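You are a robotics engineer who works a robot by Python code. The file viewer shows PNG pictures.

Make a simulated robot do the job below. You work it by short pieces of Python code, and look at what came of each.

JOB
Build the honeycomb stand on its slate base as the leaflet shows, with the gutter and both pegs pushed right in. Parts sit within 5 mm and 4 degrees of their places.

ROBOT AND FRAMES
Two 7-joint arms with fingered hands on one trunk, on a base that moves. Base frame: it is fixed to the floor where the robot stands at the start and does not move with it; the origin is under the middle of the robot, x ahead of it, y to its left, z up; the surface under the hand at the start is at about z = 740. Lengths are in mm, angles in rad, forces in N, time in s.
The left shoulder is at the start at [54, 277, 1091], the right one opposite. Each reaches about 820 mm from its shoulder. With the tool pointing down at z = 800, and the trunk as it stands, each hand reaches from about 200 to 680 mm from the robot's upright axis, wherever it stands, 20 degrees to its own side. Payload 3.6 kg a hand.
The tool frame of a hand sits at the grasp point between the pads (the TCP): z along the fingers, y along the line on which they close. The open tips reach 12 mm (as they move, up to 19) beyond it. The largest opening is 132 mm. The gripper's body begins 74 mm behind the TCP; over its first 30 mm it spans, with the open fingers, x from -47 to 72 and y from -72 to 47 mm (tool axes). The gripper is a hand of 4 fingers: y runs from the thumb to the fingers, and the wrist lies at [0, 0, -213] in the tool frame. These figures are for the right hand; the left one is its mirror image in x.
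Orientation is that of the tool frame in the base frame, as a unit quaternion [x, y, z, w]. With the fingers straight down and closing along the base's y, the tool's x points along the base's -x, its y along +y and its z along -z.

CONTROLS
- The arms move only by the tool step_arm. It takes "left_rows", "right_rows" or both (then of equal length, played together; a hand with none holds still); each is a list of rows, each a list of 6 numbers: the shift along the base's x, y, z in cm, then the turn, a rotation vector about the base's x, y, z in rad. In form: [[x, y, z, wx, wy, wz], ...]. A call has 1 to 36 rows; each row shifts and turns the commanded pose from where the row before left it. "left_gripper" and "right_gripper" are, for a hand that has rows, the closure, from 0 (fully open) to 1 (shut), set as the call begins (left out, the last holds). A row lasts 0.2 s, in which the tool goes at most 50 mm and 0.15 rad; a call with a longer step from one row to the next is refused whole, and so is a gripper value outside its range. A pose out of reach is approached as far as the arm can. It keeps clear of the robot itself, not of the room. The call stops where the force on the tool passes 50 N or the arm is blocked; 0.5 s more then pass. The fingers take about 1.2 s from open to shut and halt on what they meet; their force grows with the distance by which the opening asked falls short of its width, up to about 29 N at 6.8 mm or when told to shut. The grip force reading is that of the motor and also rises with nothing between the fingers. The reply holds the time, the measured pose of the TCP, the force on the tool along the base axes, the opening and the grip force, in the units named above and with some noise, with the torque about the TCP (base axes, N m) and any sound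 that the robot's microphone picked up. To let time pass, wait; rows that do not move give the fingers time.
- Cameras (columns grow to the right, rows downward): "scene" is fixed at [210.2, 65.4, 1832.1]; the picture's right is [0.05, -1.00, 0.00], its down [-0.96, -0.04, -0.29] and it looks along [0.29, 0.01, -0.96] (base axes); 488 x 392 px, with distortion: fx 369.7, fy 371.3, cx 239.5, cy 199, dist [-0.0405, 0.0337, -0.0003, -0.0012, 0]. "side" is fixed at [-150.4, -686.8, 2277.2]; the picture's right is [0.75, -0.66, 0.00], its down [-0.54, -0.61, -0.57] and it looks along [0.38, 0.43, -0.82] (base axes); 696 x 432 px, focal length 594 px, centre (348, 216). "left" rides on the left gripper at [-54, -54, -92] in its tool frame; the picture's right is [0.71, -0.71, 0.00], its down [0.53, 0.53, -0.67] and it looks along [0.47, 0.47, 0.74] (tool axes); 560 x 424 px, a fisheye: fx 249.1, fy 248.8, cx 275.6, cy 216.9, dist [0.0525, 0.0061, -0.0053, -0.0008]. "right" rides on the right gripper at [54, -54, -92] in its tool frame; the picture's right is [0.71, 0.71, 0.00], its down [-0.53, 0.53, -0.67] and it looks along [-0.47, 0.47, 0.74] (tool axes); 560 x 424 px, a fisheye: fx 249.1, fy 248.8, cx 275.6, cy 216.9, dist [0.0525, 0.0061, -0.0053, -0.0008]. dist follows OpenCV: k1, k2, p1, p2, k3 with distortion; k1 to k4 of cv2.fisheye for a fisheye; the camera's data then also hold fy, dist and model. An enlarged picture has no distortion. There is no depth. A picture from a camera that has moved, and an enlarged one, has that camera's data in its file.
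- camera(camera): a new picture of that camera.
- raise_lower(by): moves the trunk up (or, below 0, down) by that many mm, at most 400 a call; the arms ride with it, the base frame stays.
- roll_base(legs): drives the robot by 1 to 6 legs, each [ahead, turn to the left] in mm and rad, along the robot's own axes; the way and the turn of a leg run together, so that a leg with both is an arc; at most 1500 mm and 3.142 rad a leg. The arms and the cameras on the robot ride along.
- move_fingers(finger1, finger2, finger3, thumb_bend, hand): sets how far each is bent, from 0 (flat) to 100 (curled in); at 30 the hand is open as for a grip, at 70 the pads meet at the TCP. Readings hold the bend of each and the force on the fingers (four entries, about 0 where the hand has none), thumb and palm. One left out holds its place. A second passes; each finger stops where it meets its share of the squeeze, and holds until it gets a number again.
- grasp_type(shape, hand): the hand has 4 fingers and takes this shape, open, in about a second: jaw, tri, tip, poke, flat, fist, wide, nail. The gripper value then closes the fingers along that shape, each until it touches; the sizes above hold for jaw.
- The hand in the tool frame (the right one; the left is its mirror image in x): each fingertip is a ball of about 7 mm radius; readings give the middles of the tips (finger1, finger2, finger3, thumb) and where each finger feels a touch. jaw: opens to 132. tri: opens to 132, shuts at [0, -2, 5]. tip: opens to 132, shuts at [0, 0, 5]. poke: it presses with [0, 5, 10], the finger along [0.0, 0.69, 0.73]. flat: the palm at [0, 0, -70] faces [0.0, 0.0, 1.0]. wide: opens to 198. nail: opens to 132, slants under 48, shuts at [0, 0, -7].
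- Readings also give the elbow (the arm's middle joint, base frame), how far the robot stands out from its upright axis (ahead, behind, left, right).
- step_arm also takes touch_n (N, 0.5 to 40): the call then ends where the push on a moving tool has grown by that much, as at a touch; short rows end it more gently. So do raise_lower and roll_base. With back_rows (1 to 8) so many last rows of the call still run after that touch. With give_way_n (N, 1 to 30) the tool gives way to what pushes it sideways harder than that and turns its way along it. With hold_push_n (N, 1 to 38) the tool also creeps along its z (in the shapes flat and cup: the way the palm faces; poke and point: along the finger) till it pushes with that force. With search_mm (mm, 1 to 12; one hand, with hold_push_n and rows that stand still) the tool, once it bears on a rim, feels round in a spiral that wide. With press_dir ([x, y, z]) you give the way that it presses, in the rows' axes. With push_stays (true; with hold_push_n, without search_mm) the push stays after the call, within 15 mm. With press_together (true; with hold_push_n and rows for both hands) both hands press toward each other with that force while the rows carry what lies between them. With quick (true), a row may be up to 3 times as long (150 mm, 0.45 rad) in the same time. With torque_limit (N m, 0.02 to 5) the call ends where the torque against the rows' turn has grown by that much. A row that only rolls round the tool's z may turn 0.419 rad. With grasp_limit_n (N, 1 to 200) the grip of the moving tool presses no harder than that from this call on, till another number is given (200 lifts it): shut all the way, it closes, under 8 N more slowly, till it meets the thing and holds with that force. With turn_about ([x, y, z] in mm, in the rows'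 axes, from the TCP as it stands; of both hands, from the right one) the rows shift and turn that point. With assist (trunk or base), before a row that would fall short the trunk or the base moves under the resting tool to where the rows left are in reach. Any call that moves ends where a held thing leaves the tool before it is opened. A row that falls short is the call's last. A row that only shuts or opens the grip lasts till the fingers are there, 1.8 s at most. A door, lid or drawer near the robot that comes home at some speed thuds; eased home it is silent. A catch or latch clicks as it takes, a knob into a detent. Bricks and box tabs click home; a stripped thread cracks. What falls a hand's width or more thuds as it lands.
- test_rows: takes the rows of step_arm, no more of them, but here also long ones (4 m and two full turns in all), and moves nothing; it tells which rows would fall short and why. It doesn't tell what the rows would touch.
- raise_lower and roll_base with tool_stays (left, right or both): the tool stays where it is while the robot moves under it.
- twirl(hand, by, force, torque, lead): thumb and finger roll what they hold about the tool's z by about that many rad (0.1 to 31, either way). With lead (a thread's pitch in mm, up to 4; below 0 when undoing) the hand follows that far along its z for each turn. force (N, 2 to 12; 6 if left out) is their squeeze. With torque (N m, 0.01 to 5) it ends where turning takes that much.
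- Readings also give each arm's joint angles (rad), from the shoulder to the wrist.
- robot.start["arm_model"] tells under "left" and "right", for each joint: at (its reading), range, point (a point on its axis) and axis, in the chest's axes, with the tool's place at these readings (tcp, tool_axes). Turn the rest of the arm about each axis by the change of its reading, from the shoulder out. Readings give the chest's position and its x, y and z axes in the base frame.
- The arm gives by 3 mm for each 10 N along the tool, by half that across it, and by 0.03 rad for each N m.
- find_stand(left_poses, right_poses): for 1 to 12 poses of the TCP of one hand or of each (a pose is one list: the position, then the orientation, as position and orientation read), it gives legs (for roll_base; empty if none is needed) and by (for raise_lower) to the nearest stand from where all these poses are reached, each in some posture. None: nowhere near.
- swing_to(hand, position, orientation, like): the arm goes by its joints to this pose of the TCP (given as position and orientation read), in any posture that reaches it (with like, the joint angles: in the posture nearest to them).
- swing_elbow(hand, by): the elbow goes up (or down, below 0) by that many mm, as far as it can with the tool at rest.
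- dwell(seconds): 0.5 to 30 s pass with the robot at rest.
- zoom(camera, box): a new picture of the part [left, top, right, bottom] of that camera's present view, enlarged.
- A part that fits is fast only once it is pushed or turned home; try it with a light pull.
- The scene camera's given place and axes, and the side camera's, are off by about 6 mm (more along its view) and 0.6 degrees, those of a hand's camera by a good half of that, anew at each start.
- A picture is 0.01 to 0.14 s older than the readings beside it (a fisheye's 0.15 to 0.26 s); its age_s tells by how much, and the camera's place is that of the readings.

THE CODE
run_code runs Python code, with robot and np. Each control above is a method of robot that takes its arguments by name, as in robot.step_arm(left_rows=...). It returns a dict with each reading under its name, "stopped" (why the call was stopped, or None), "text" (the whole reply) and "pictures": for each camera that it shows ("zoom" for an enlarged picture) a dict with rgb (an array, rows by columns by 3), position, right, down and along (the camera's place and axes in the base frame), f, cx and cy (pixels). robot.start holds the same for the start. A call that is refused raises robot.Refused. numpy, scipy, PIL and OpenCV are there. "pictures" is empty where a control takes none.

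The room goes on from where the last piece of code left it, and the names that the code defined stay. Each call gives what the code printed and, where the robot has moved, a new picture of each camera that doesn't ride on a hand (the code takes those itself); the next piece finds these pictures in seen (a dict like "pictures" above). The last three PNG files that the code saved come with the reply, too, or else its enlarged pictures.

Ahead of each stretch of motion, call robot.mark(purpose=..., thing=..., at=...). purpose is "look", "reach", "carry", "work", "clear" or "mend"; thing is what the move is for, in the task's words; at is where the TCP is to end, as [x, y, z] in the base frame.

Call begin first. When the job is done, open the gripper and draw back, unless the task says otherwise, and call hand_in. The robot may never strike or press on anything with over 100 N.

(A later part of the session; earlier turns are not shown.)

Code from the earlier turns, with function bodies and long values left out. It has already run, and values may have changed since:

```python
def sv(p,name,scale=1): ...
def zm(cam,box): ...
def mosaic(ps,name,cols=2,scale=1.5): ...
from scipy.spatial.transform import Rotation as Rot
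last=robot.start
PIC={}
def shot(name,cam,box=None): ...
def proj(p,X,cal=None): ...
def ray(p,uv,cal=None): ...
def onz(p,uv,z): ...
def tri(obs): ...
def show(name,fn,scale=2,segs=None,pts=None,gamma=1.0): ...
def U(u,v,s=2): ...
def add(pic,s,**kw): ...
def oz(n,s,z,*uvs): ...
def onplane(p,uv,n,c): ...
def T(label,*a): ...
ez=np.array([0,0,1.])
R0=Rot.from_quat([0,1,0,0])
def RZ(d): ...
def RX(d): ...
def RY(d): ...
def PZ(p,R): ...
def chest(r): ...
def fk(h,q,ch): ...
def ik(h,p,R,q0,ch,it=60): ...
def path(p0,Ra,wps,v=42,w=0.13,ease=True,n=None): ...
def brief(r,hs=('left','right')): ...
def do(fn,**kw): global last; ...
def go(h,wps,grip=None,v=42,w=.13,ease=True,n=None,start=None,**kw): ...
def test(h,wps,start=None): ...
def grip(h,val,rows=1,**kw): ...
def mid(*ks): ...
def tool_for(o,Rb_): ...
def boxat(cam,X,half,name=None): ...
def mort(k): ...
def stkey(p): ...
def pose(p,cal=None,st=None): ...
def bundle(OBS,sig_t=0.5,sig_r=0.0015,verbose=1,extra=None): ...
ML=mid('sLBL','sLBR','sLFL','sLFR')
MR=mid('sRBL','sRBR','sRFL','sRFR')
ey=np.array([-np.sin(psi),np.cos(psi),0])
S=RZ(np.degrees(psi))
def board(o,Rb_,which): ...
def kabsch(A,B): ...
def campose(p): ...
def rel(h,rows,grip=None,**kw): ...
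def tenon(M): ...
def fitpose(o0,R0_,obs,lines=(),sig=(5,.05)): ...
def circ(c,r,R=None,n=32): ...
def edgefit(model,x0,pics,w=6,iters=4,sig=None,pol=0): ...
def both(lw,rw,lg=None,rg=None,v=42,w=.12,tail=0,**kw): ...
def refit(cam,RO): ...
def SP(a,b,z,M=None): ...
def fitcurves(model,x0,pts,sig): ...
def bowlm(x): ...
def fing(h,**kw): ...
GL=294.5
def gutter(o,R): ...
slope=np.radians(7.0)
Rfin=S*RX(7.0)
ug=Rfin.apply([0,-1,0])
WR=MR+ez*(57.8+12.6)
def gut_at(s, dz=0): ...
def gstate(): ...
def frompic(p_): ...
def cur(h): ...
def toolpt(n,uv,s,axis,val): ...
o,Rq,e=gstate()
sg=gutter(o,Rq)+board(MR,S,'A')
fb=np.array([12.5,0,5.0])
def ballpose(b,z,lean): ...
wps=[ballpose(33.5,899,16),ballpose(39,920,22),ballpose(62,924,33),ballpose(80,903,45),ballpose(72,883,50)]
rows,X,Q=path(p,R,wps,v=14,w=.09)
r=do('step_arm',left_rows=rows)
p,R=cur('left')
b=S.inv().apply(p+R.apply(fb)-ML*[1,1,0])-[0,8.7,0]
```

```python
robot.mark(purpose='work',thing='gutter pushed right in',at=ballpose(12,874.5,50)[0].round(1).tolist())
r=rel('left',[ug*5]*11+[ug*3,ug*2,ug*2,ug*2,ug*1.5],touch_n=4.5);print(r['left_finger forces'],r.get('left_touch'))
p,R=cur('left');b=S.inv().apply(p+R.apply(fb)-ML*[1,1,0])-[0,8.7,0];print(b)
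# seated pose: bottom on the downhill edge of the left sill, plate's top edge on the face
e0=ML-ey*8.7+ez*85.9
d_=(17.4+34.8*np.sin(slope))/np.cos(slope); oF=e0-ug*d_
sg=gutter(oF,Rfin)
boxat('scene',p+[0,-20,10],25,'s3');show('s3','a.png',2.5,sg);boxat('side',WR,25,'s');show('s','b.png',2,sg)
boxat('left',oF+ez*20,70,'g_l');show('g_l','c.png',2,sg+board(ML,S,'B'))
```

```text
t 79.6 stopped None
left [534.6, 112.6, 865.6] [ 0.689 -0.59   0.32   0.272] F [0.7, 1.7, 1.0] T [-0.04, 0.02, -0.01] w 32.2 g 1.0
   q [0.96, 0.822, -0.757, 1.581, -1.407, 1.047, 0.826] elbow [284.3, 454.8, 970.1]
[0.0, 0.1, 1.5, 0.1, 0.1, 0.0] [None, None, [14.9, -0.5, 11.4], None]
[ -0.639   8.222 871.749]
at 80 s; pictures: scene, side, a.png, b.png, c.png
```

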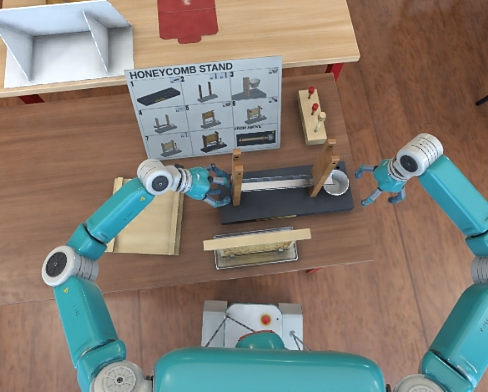

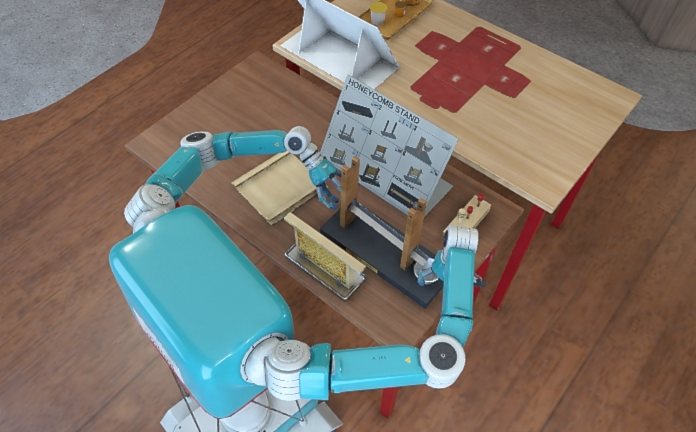

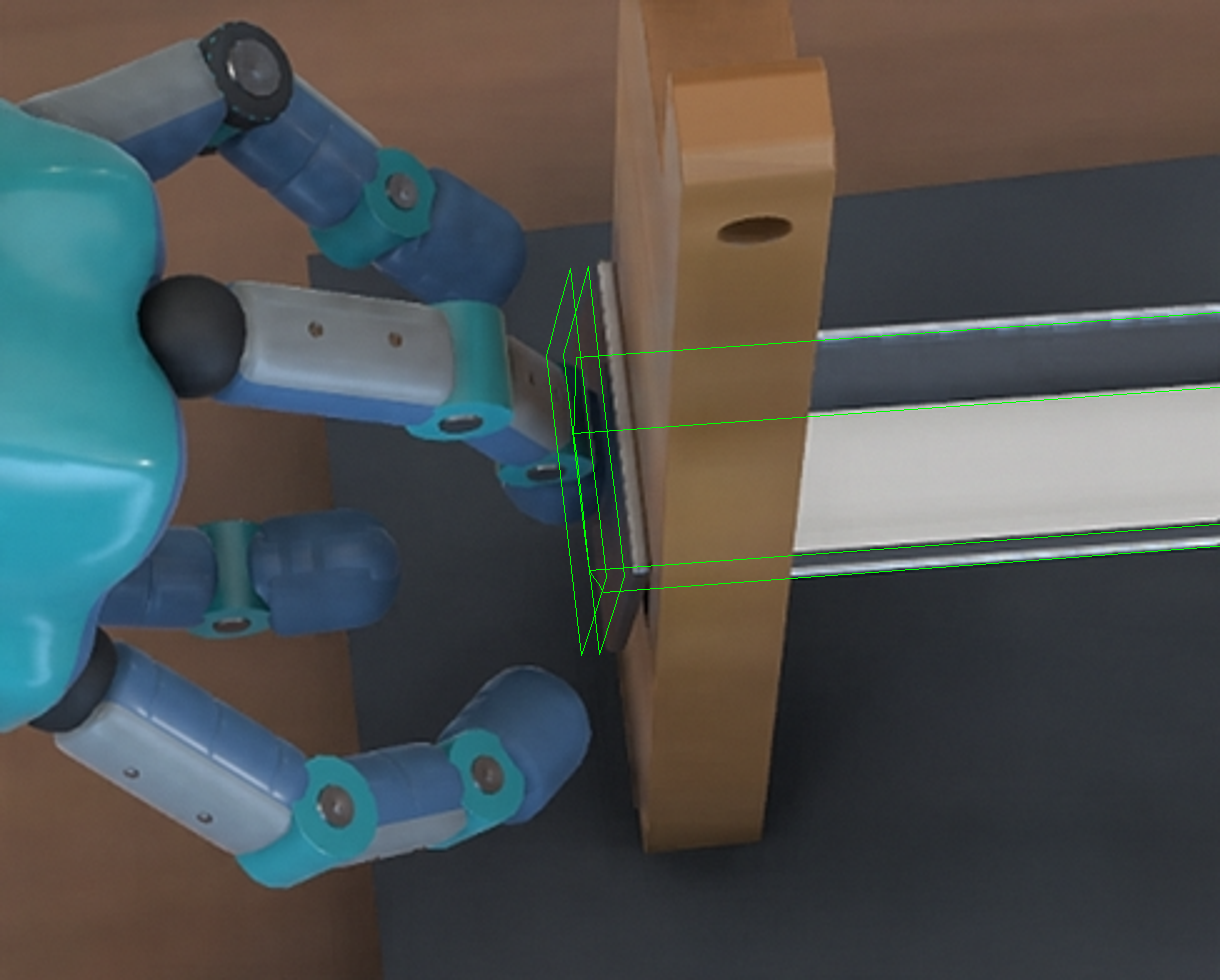

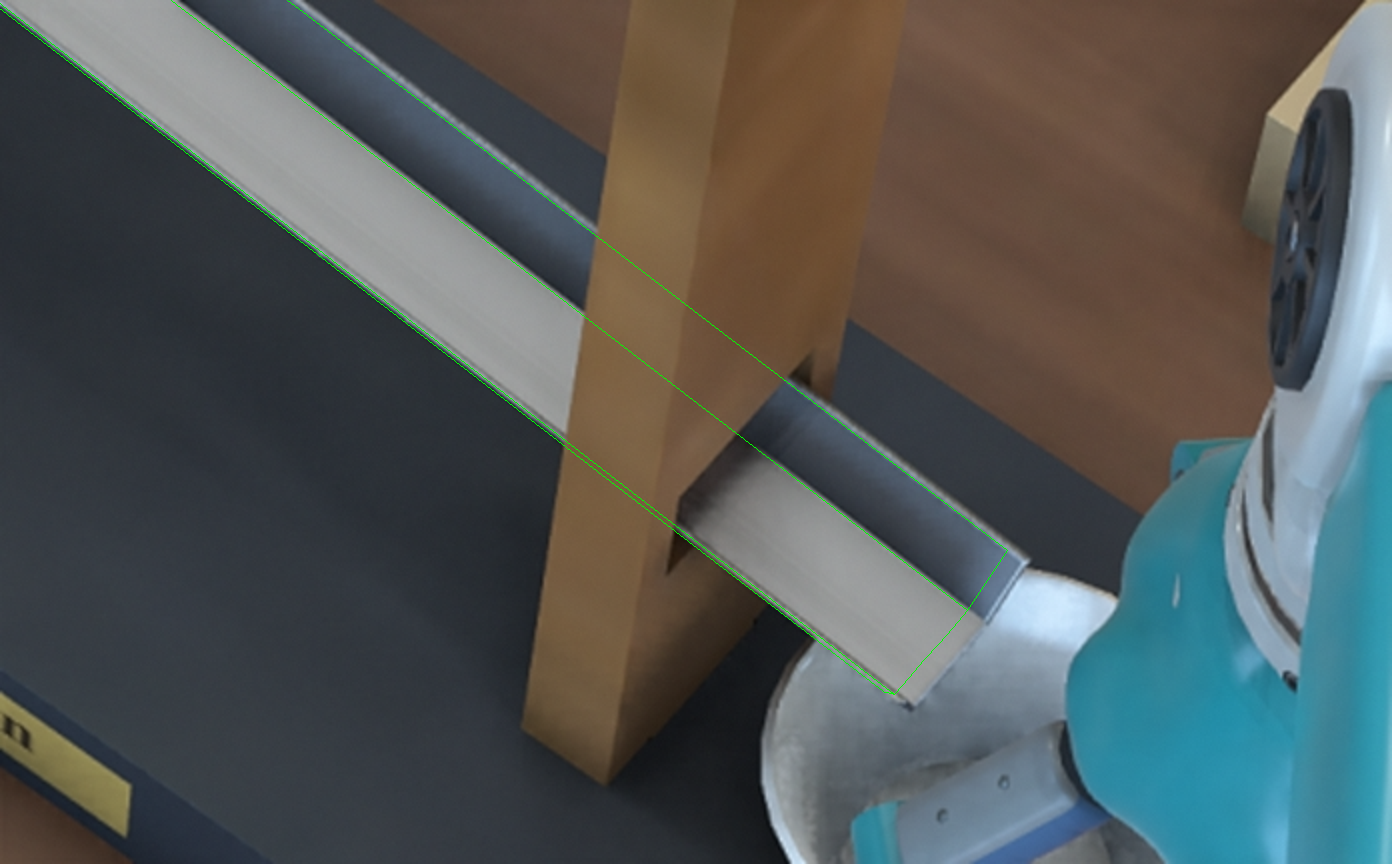

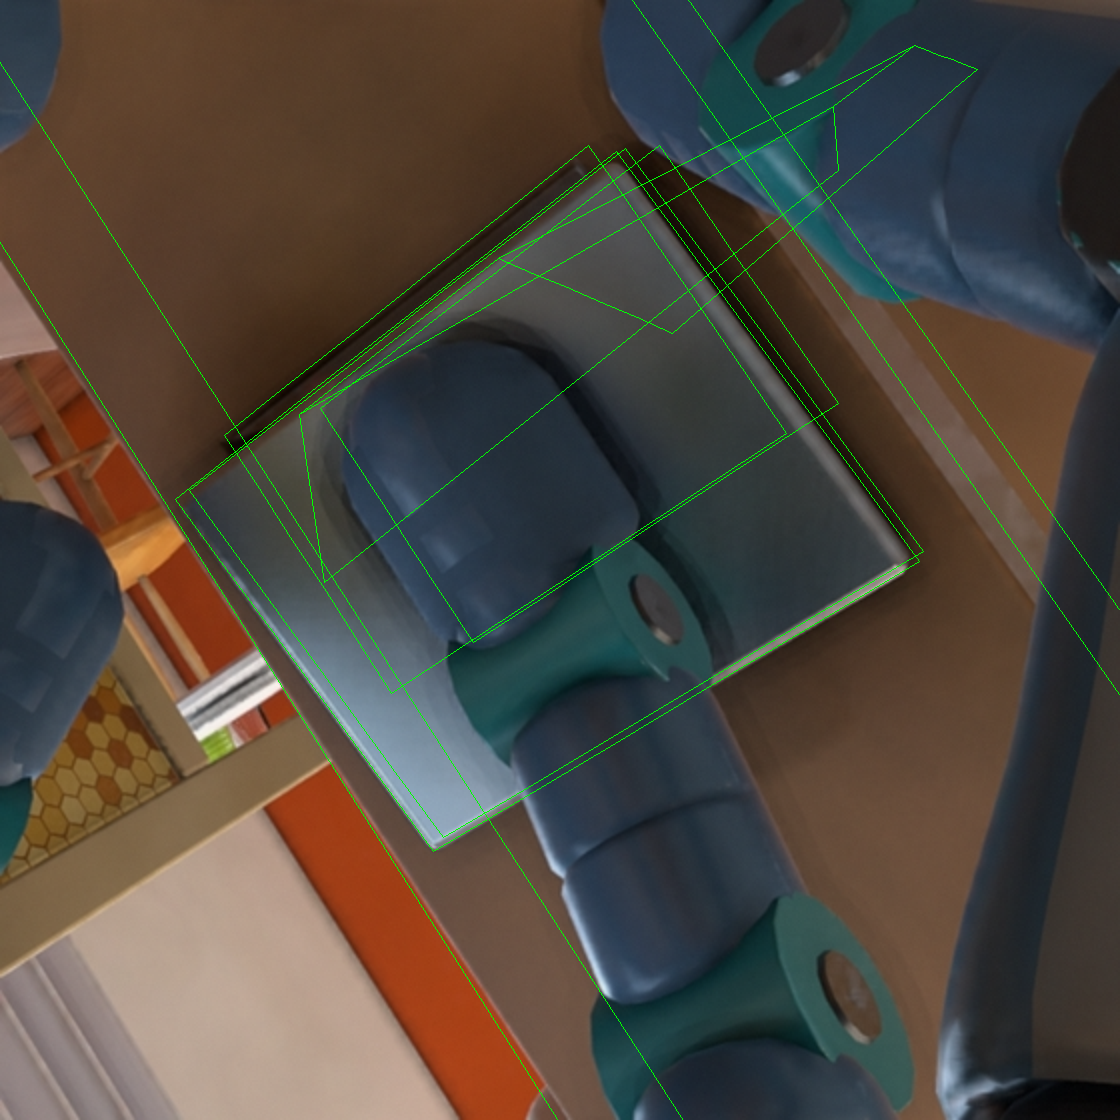

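```python
def upright_tilt(M,which,pics,x0=(0,0)):
    def model(x):
        R=S*Rot.from_rotvec([np.radians(x[0]),np.radians(x[1]),0]);o=M+ey*x[2]
        return [o+R.apply(np.linspace((-27.8,y,130),(-27.8,y,278),30)) for y in(-8.7,8.7)]
    return edgefit(model,[*x0,0],pics,w=5,sig=np.array([3,.3,.3]))
boxat('scene',ML+ez*200,30,'u_sc');boxat('side',ML+ez*200,36,'u_sd')
x=upright_tilt(ML,'B',['u_sc','u_sd'],(2,0))
robot.mark(purpose='mend',thing='left upright',at=ballpose(15,874,50)[0].round(1).tolist())
r=rel('left',[-ug*2,-ug*2,-ug*2,-ug*1,[0,0,0]]);print(r['left_finger forces'])
boxat('scene',ML+ez*200,30,'u_sc');boxat('side',ML+ez*200,36,'u_sd')
sg=board(ML,S,'B')+gutter(oF,Rfin);show('u_sc','a.png',2.5,sg);show('u_sd','b.png',2,sg)
boxat('scene',MR+ez*180,36,'u_sc2');show('u_sc2','c.png',2.5,board(MR,S,'A')+gutter(oF,Rfin))
```

```text
edgefit [ 1.77  0.05 -0.46] n 119 med 0.3
t 80.8 stopped None
left [533.4, 118.3, 866.6] [ 0.689 -0.591  0.319  0.272] F [0.5, -0.5, 0.0] T [0.01, 0.01, 0.02] w 32.2 g 0.1
   q [0.951, 0.836, -0.749, 1.587, -1.396, 1.052, 0.815] elbow [280.2, 457.7, 968.1]
[0.1, 0.0, 0.1, 0.0, 0.0, 0.1]
at 81 s; pictures: scene, side, a.png, b.png, c.png
```

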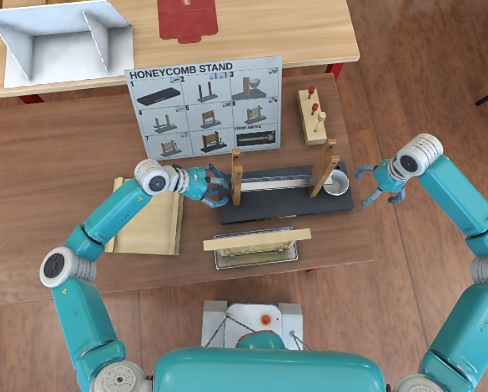

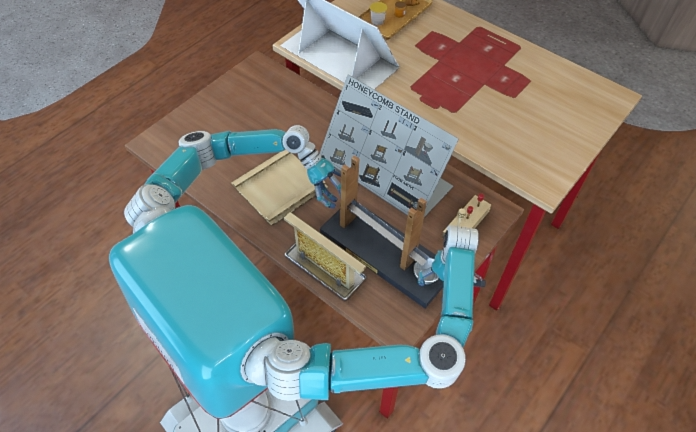

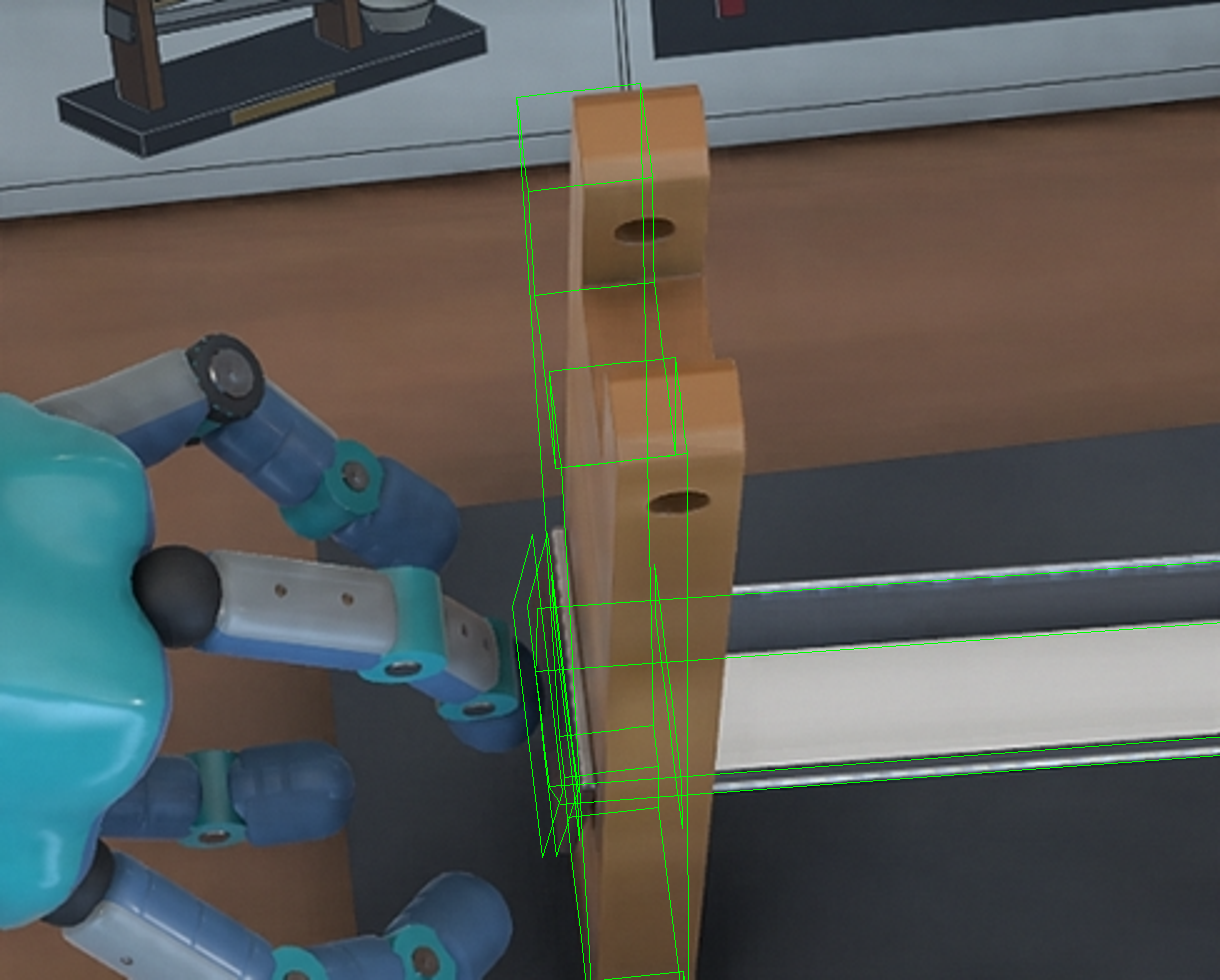

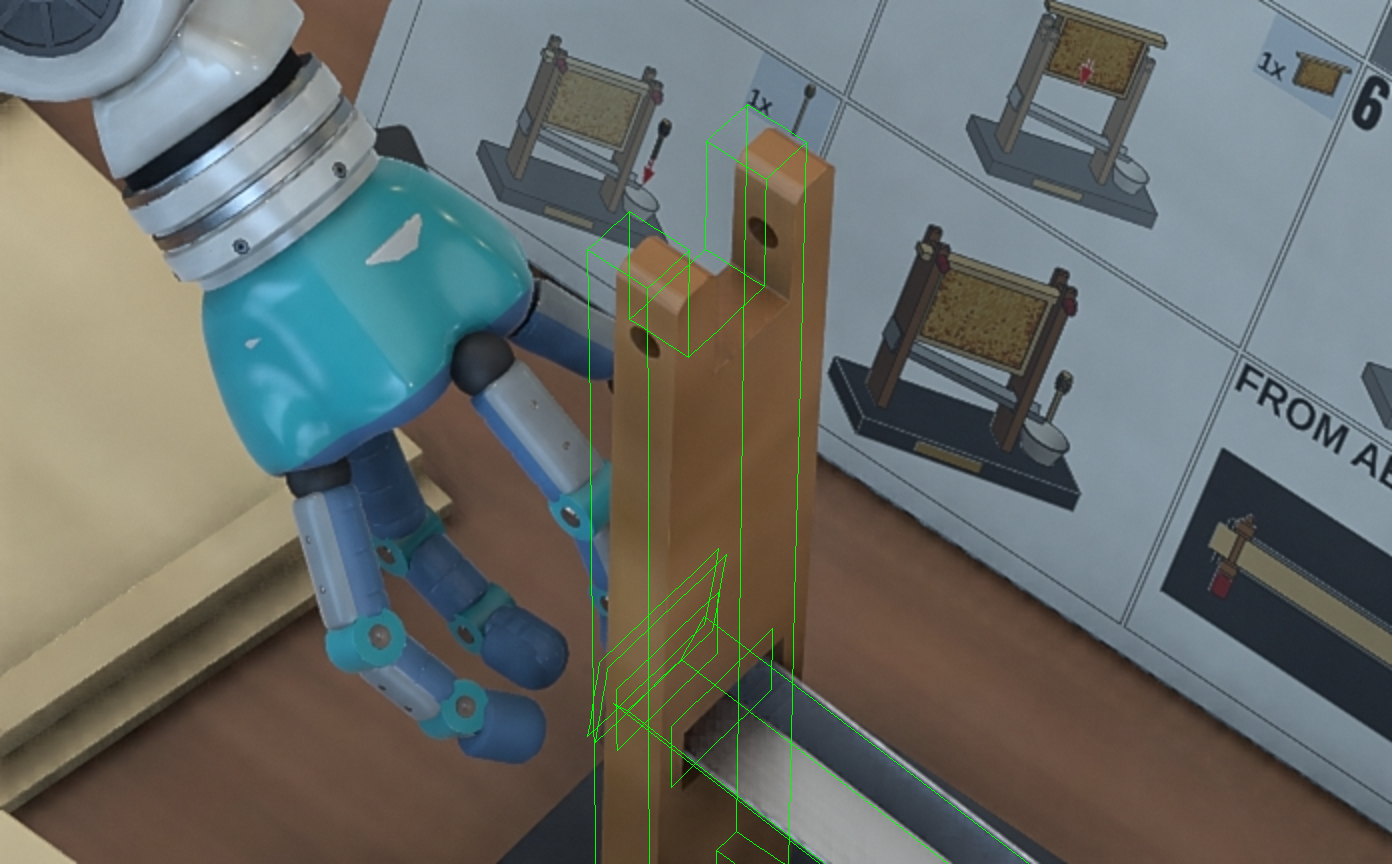

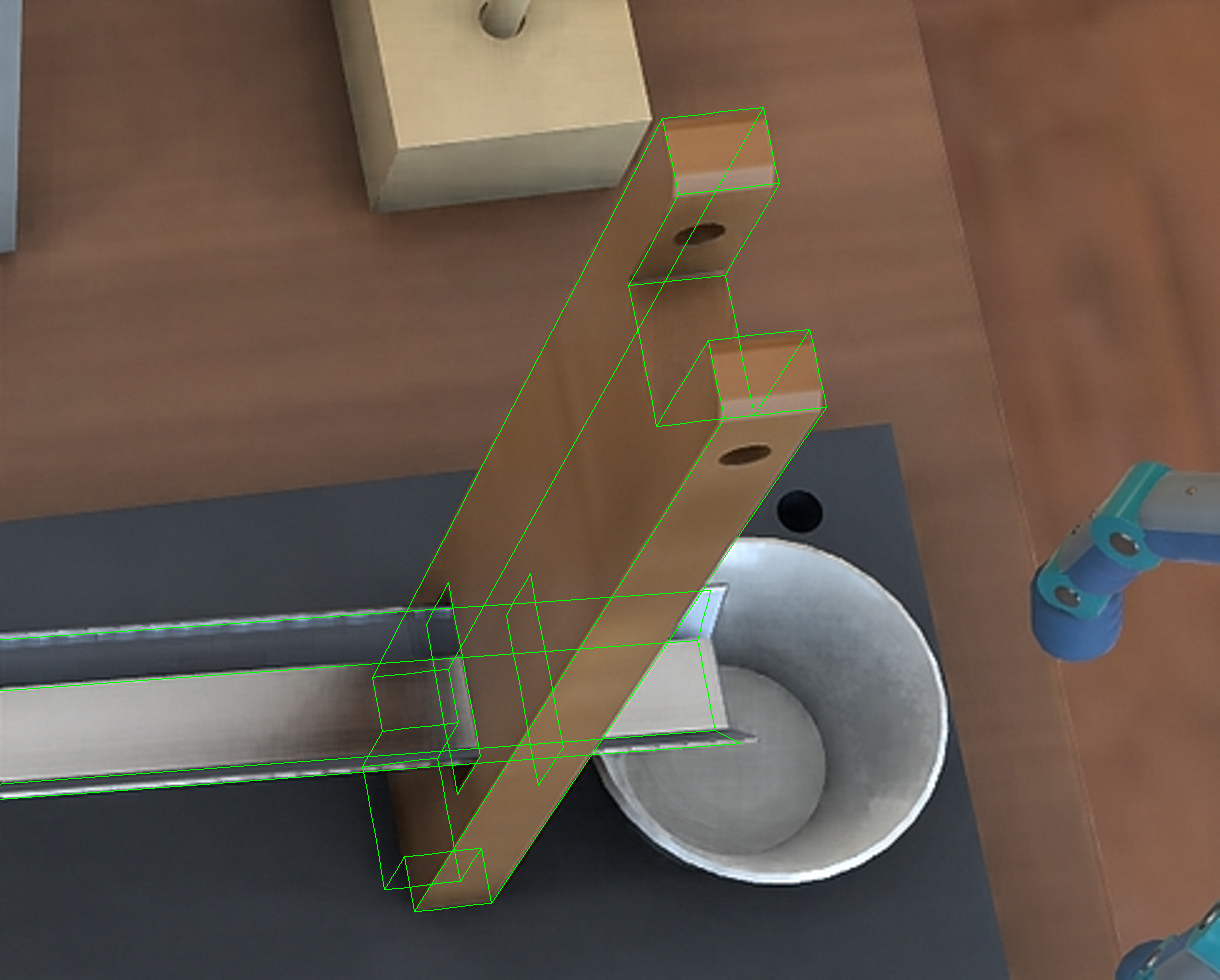

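```python
import inspect
shot('sc0','scene'); shot('sd0','side'); shot('l0','left')
```

```text
at 81 s; pictures: none, as the robot has not moved
```

```python
boxat('scene',ML+ez*200,30,'u_sc');boxat('side',ML+ez*200,36,'u_sd')
xt=upright_tilt(ML,'B',['u_sc','u_sd'],(1.7,0))
boxat('scene',ML+ez*150,55,'w_sc');boxat('side',ML+ez*150,70,'w_sd')
segs=board(ML,S,'B')+gutter(oF,Rfin)
mosaic([show('w_sc',None,1.5,segs),show('w_sd',None,1.5,segs)],'a.png',2,1)
show('l0','b.png',2)
mosaic([PIC['sc0'],PIC['sd0']],'c.png',2,1.5)
print(last['text'])
```

```text
edgefit [ 1.5   0.07 -0.44] n 113 med 0.27
time: 80.8
left_position: [533.4, 118.3, 866.6]
left_orientation: [0.689, -0.591, 0.319, 0.272]
left_wrist_force: [0.5, -0.5, 0.0]
left_wrist_torque: [0.01, 0.01, 0.02]
left_gripper_width: 32.2
left_finger_force: 0.1
left_shape: fingers
left_bend: [54.0, 54.0, 67.0, 54.0]
left_finger forces: [0.1, 0.0, 0.1, 0.0, 0.0, 0.1]
left_fingertips: [[-33.2, -0.1, 5.0], [0.6, 32.7, 4.2], [12.5, 0.5, 5.9], [0.3, -32.8, 5.3]]
left_joint angles: [0.951, 0.836, -0.749, 1.587, -1.396, 1.052, 0.815]
left_elbow: [280.2, 457.7, 968.1]
right_position: [534.2, -290.8, 909.0]
right_orientation: [-0.455, 0.89, 0.041, 0.017]
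right_wrist_force: [0.6, 0.2, -0.5]
right_wrist_torque: [-0.01, -0.01, -0.03]
right_gripper_width: 86.8
right_finger_force: 0.0
right_shape: jaw
right_bend: [43.0, 43.0, 43.0, 45.0]
right_finger forces: [0.0, 0.0, 0.1, 0.0, 0.0, 0.0]
right_fingertips: [[51.2, 0.3, 5.0], [-0.2, 50.9, 4.9], [-51.3, -1.0, 5.5], [0.1, -50.8, 4.7]]
right_joint angles: [1.356, 1.042, -1.056, 1.471, 1.637, -1.627, -1.803]
right_elbow: [299.9, -474.7, 1089.3]
left joints allow a turn about the tool's z of: [3.84, -2.269]
trunk travel left (down, up): [-349.0, 327.0]
robot x, y, heading: [5.5, 0.6, 0.002]
stands out: [599.0, 250.0, 536.0, 542.0]
chest position: [14.3, 0.2, 1073.7]
chest axes: [[0.998, 0.0, -0.0635], [0.0, 1.0, 0.0], [0.0635, 0.0, 0.998]]
at 81 s; pictures: b.png
```

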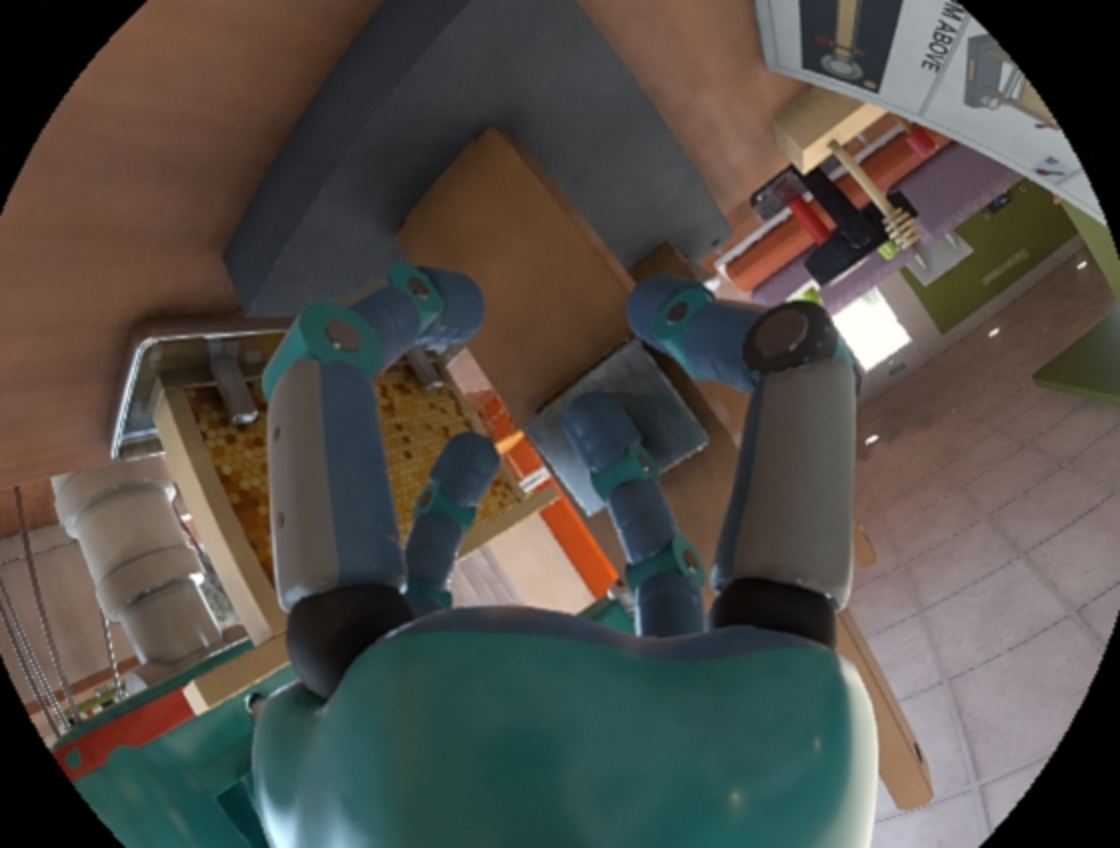

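```python
import os;print(os.getcwd(),os.listdir('.')[:20])
mosaic([show('w_sc',None,1.5,segs),show('w_sd',None,1.5,segs)],'n1.png',2,1)
mosaic([PIC['sc0'],PIC['sd0']],'n2.png',2,1.5)
print(oF,Rfin.as_quat(),GL)
```

```text
/workdir/runs/start0 ['now.json', '.link', '.new', 'a.png', '.mark', 'c.png', '.shown', 'printed.txt', 'pics', 'b.png']
[535.147  96.712 860.205] [0.061 0.005 0.077 0.995] 294.5
at 81 s; pictures: none, as the robot has not moved
```

View /workdir/runs/start0/n1.png

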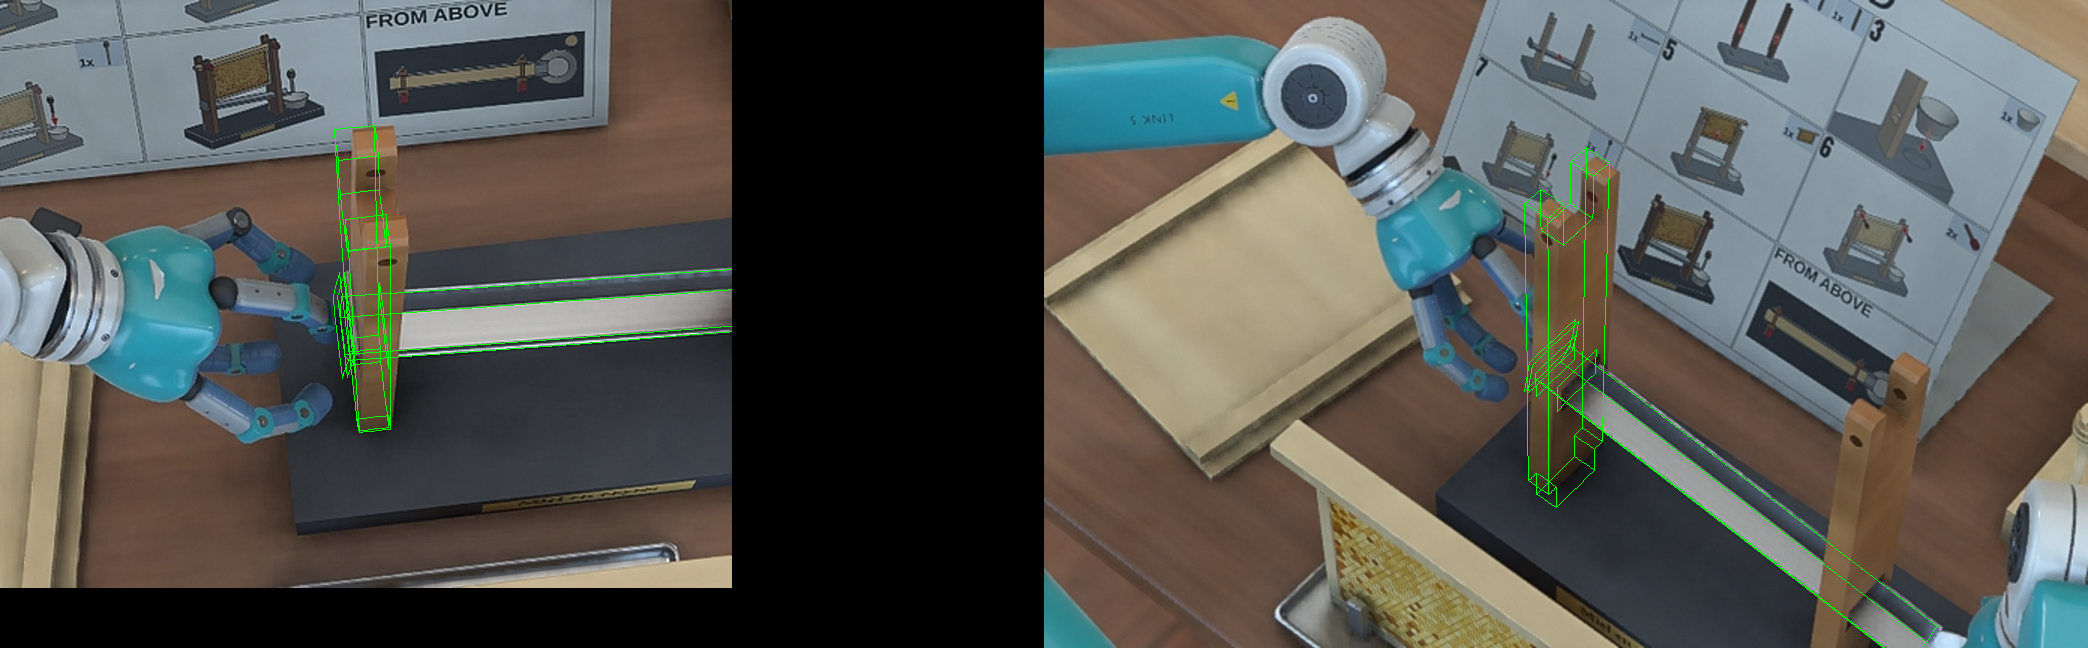

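View /workdir/runs/start0/n2.png

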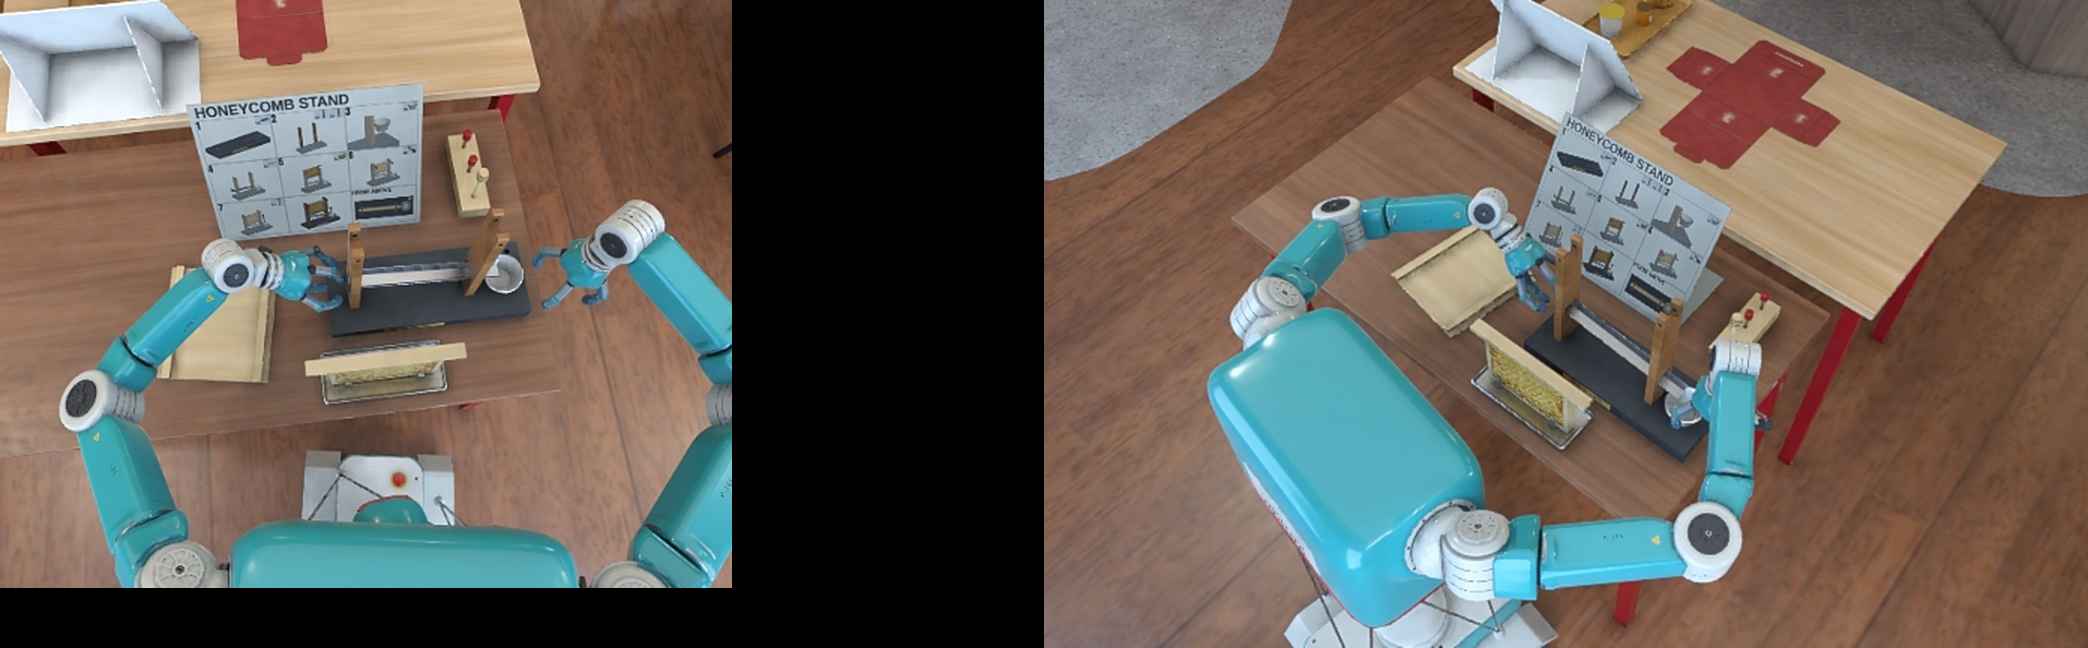

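```python
def handballs(p,R,r,h='right',rs=None):
    """rough spheres of the hand: (centres, radii)"""
    C=[];Rr=[]
    for k,d in enumerate([(1,0),(0,1),(-1,0),(0,-1)]):
        rr=r if rs is None else rs[k]
        d=np.array([d[0]*(1 if h=='right' else -1),d[1],0.]);kn=np.interp(rr,[7,17,34,61,73],[42,47,55,63,66])
        a=d*rr+[0,0,5];b=d*kn+[0,0,-35];c=d*36+[0,0,-85]
        for t in np.linspace(0,1,7): C.append(a+(b-a)*t);Rr.append(7+2*t)
        for t in np.linspace(0,1,6)[1:]: C.append(b+(c-b)*t);Rr.append(10)
    for z,q in((-110,45),(-130,42),(-160,35),(-185,38),(-213,45)): C.append([0,0,z]);Rr.append(q)
    C.append([54*(1 if h=='right' else -1),-54,-100]);Rr.append(18)
    return np.asarray(p)+R.apply(np.array(C,float)),np.array(Rr,float)
def boxdist(X,o,R,lo,hi):
    L=R.inv().apply(X-o);return np.linalg.norm(np.maximum(0,np.maximum(np.array(lo)-L,L-np.array(hi))),axis=1)
def clear_up(p,R,r,M,Rm,h='right',rs=None):
    C,Rr=handballs(p,R,r,h,rs);return (boxdist(C,M,Rm,(-27.8,-8.7,0),(27.8,8.7,285))-Rr).min()
Rtl=S*RX(1.6)
Rn=S*RX(-20)*RZ(45)*R0
def npose(bfar,zfar,r=35):
    c=ML*[1,1,0]+ey*bfar+ez*zfar
    tips=Rn.apply([[r,0,5],[0,r,5],[-r,0,5],[0,-r,5]]);far=tips[np.argsort(tips@ey)[:2]].mean(0)
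    return (c-far,Rn)
w1=[(SP(0,60,905,ML),S*RX(-46)*RZ(85)*R0),(SP(0,60,1030,ML),S*RX(-26)*RZ(52)*R0),(SP(0,48,1072,ML),Rn)]
p,R=cur('left');rows,X,Q=path(p,R,w1)
print([round(clear_up(X[i],Q[i],33,ML,Rtl,'left',[33,33,12.5,33]),1) for i in range(len(X))])
w2=[npose(-8,1084),npose(-29,1072),npose(-31,1040)]
rows,X,Q=path(*w1[-1],w2,v=18)
print([round(clear_up(X[i],Q[i],35,ML,Rtl,'left'),1) for i in range(len(X))], [w[0].round(1) for w in w2])
test('left',w1+w2)
```

```text
[np.float64(10.0), np.float64(17.9), np.float64(35.8), np.float64(36.4), np.float64(36.9), np.float64(36.3), np.float64(34.5), np.float64(32.6), np.float64(30.4), np.float64(22.1), np.float64(23.0)]
[np.float64(22.3), np.float64(20.9), np.float64(19.6), np.float64(20.1), np.float64(11.1), np.float64(7.7), np.float64(7.0), np.float64(6.8)] [array([ 534.5,  100.7, 1080.2]), array([ 537.8,   79.9, 1068.2]), array([ 538.1,   78. , 1036.2])]
every row is in reach
left fingertips at the last pose, as now bent (base frame): [[559.0, 102.0, 1024.0], [513.0, 95.0, 1024.0], [532.0, 67.0, 1034.0], [566.0, 59.0, 1040.0]]
at 81 s; pictures: scene, side
```

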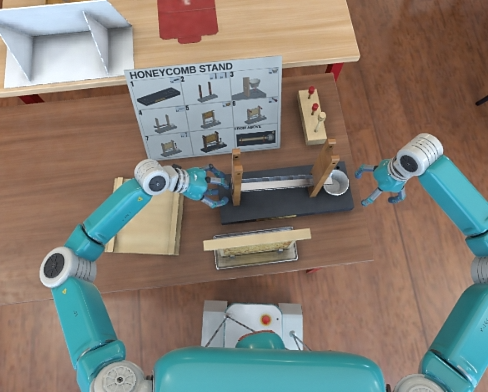

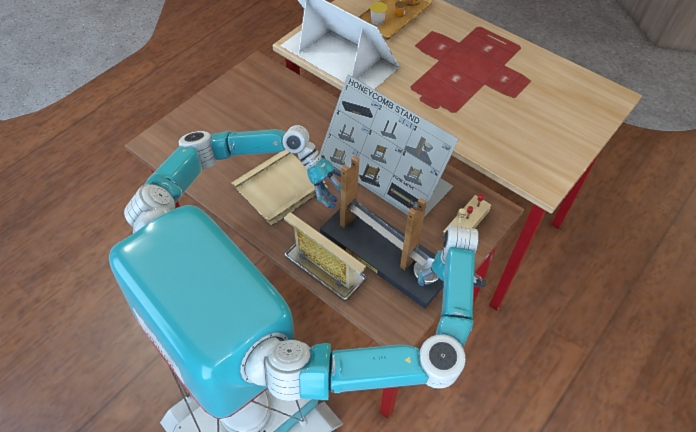

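```python
robot.mark(purpose='mend',thing='left upright',at=[float(v) for v in npose(-15.7,1040)[0]])
go('left',w1)
r=go('left',w2,grip=.576,v=18)
p,R=cur('left');tp=p+R.apply(r['left_fingertips']);print(S.inv().apply(tp-ML).round(1))
boxat('scene',ML+ez*240,30,'u_sc');boxat('side',ML+ez*240,36,'u_sd')
xt=upright_tilt(ML,'B',['u_sc','u_sd'],(1.5,0))
segs=board(ML,S,'B')
mosaic([show('u_sc',None,1.4,segs,tp),show('u_sd',None,1.4,segs,tp)],'a.png',2,1)
shot('l1','left');show('l1','b.png',2,segs)
```

```text
t 83.3 stopped None
left [531.5, 132.6, 1072.7] [-0.449  0.877 -0.164 -0.057] F [0.1, -0.2, 0.2] T [0.01, -0.02, 0.0] w 32.2 g 0.1
   q [1.614, 0.798, -0.836, 1.351, -1.375, 1.733, 0.353] elbow [342.1, 390.5, 1141.8]
t 85.1 stopped None
left [538.7, 77.9, 1035.3] [-0.444  0.879 -0.165 -0.054] F [-0.3, 0.3, 0.0] T [-0.01, -0.05, 0.04] w 56.1 g 0.1
   q [1.607, 0.674, -0.895, 1.319, -1.442, 1.644, 0.387] elbow [353.7, 355.1, 1126.4]
[[ 23.   13.7 251.7]
 [-25.6  14.1 252.2]
 [-25.7 -32.7 268.3]
 [ 23.8 -32.1 269.6]]
edgefit [ 1.61  0.08 -0.1 ] n 98 med 0.34
at 85 s; pictures: scene, side, a.png, b.png
```

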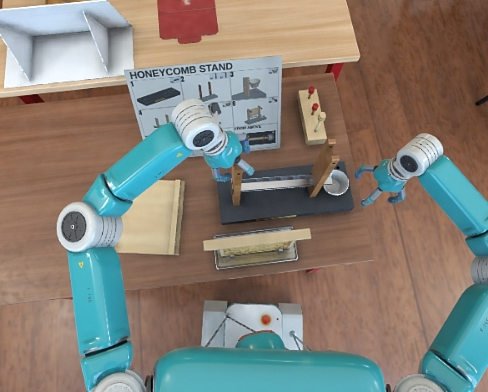

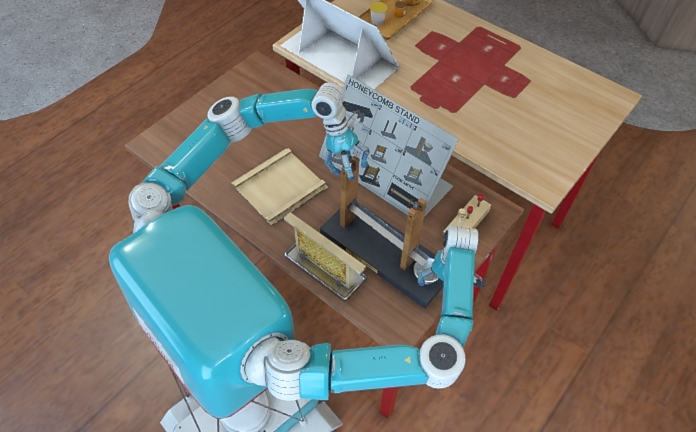

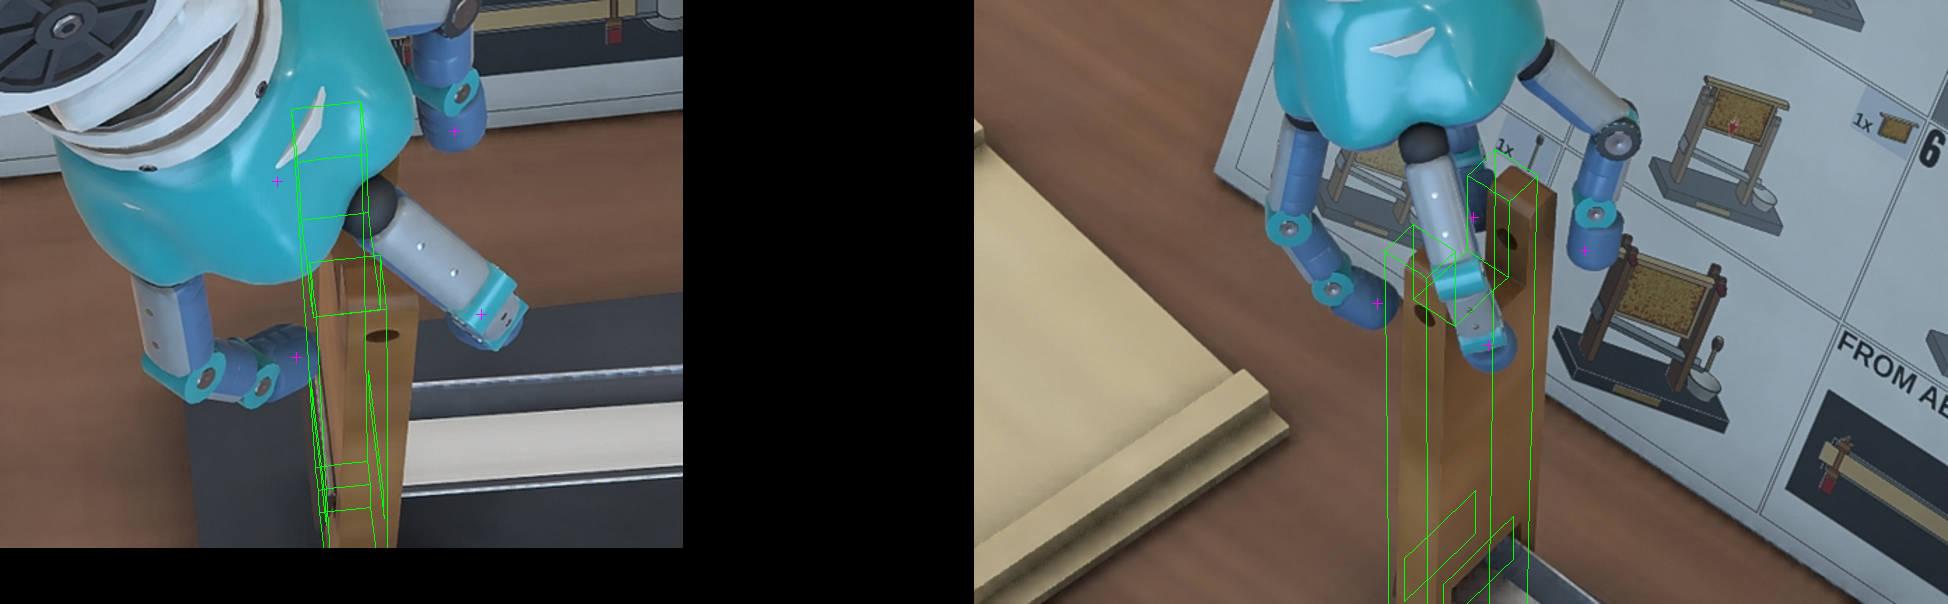

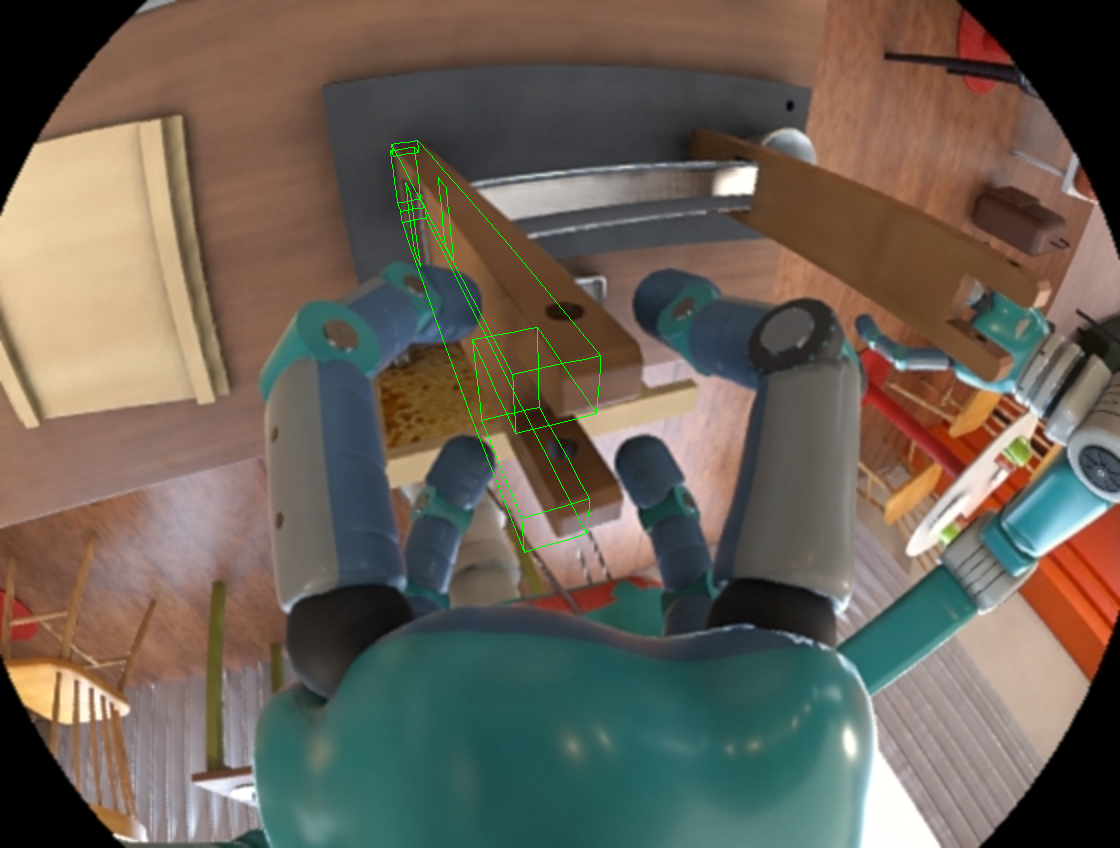

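```python
r=rel('left',[ey*4,ey*4,ey*3,ey*2.5,ey*1.5,[0,0,0],[0,0,0]],touch_n=4)
p,R=cur('left');tp=p+R.apply(r['left_fingertips']);print(S.inv().apply(tp-ML).round(1),r['left_finger forces'],r.get('left_touch'))
boxat('scene',ML+ez*240,30,'u_sc');boxat('side',ML+ez*240,36,'u_sd')
xt=upright_tilt(ML,'B',['u_sc','u_sd'],(.4,0))
mosaic([show('u_sc',None,1.4,segs,tp),show('u_sd',None,1.4,segs,tp)],'a.png',2,1)
shot('l1','left');show('l1','b.png',2,segs)
```

```text
t 86.6 stopped None
left [534.2, 94.6, 1036.0] [-0.444  0.879 -0.165 -0.055] F [0.9, -0.2, -0.2] T [0.0, 0.04, -0.04] w 55.9 g 0.1
   q [1.588, 0.716, -0.883, 1.36, -1.429, 1.651, 0.384] elbow [349.6, 369.7, 1124.6]
[[ 23.   30.2 252. ]
 [-25.6  30.8 252.4]
 [-25.9 -16.  268.5]
 [ 23.6 -15.5 269.8]] [0.1, 0.0, 0.1, 0.0, 0.2, 0.1] None
edgefit [-0.6   0.02 -0.63] n 101 med 0.53
at 87 s; pictures: scene, side, a.png, b.png
```

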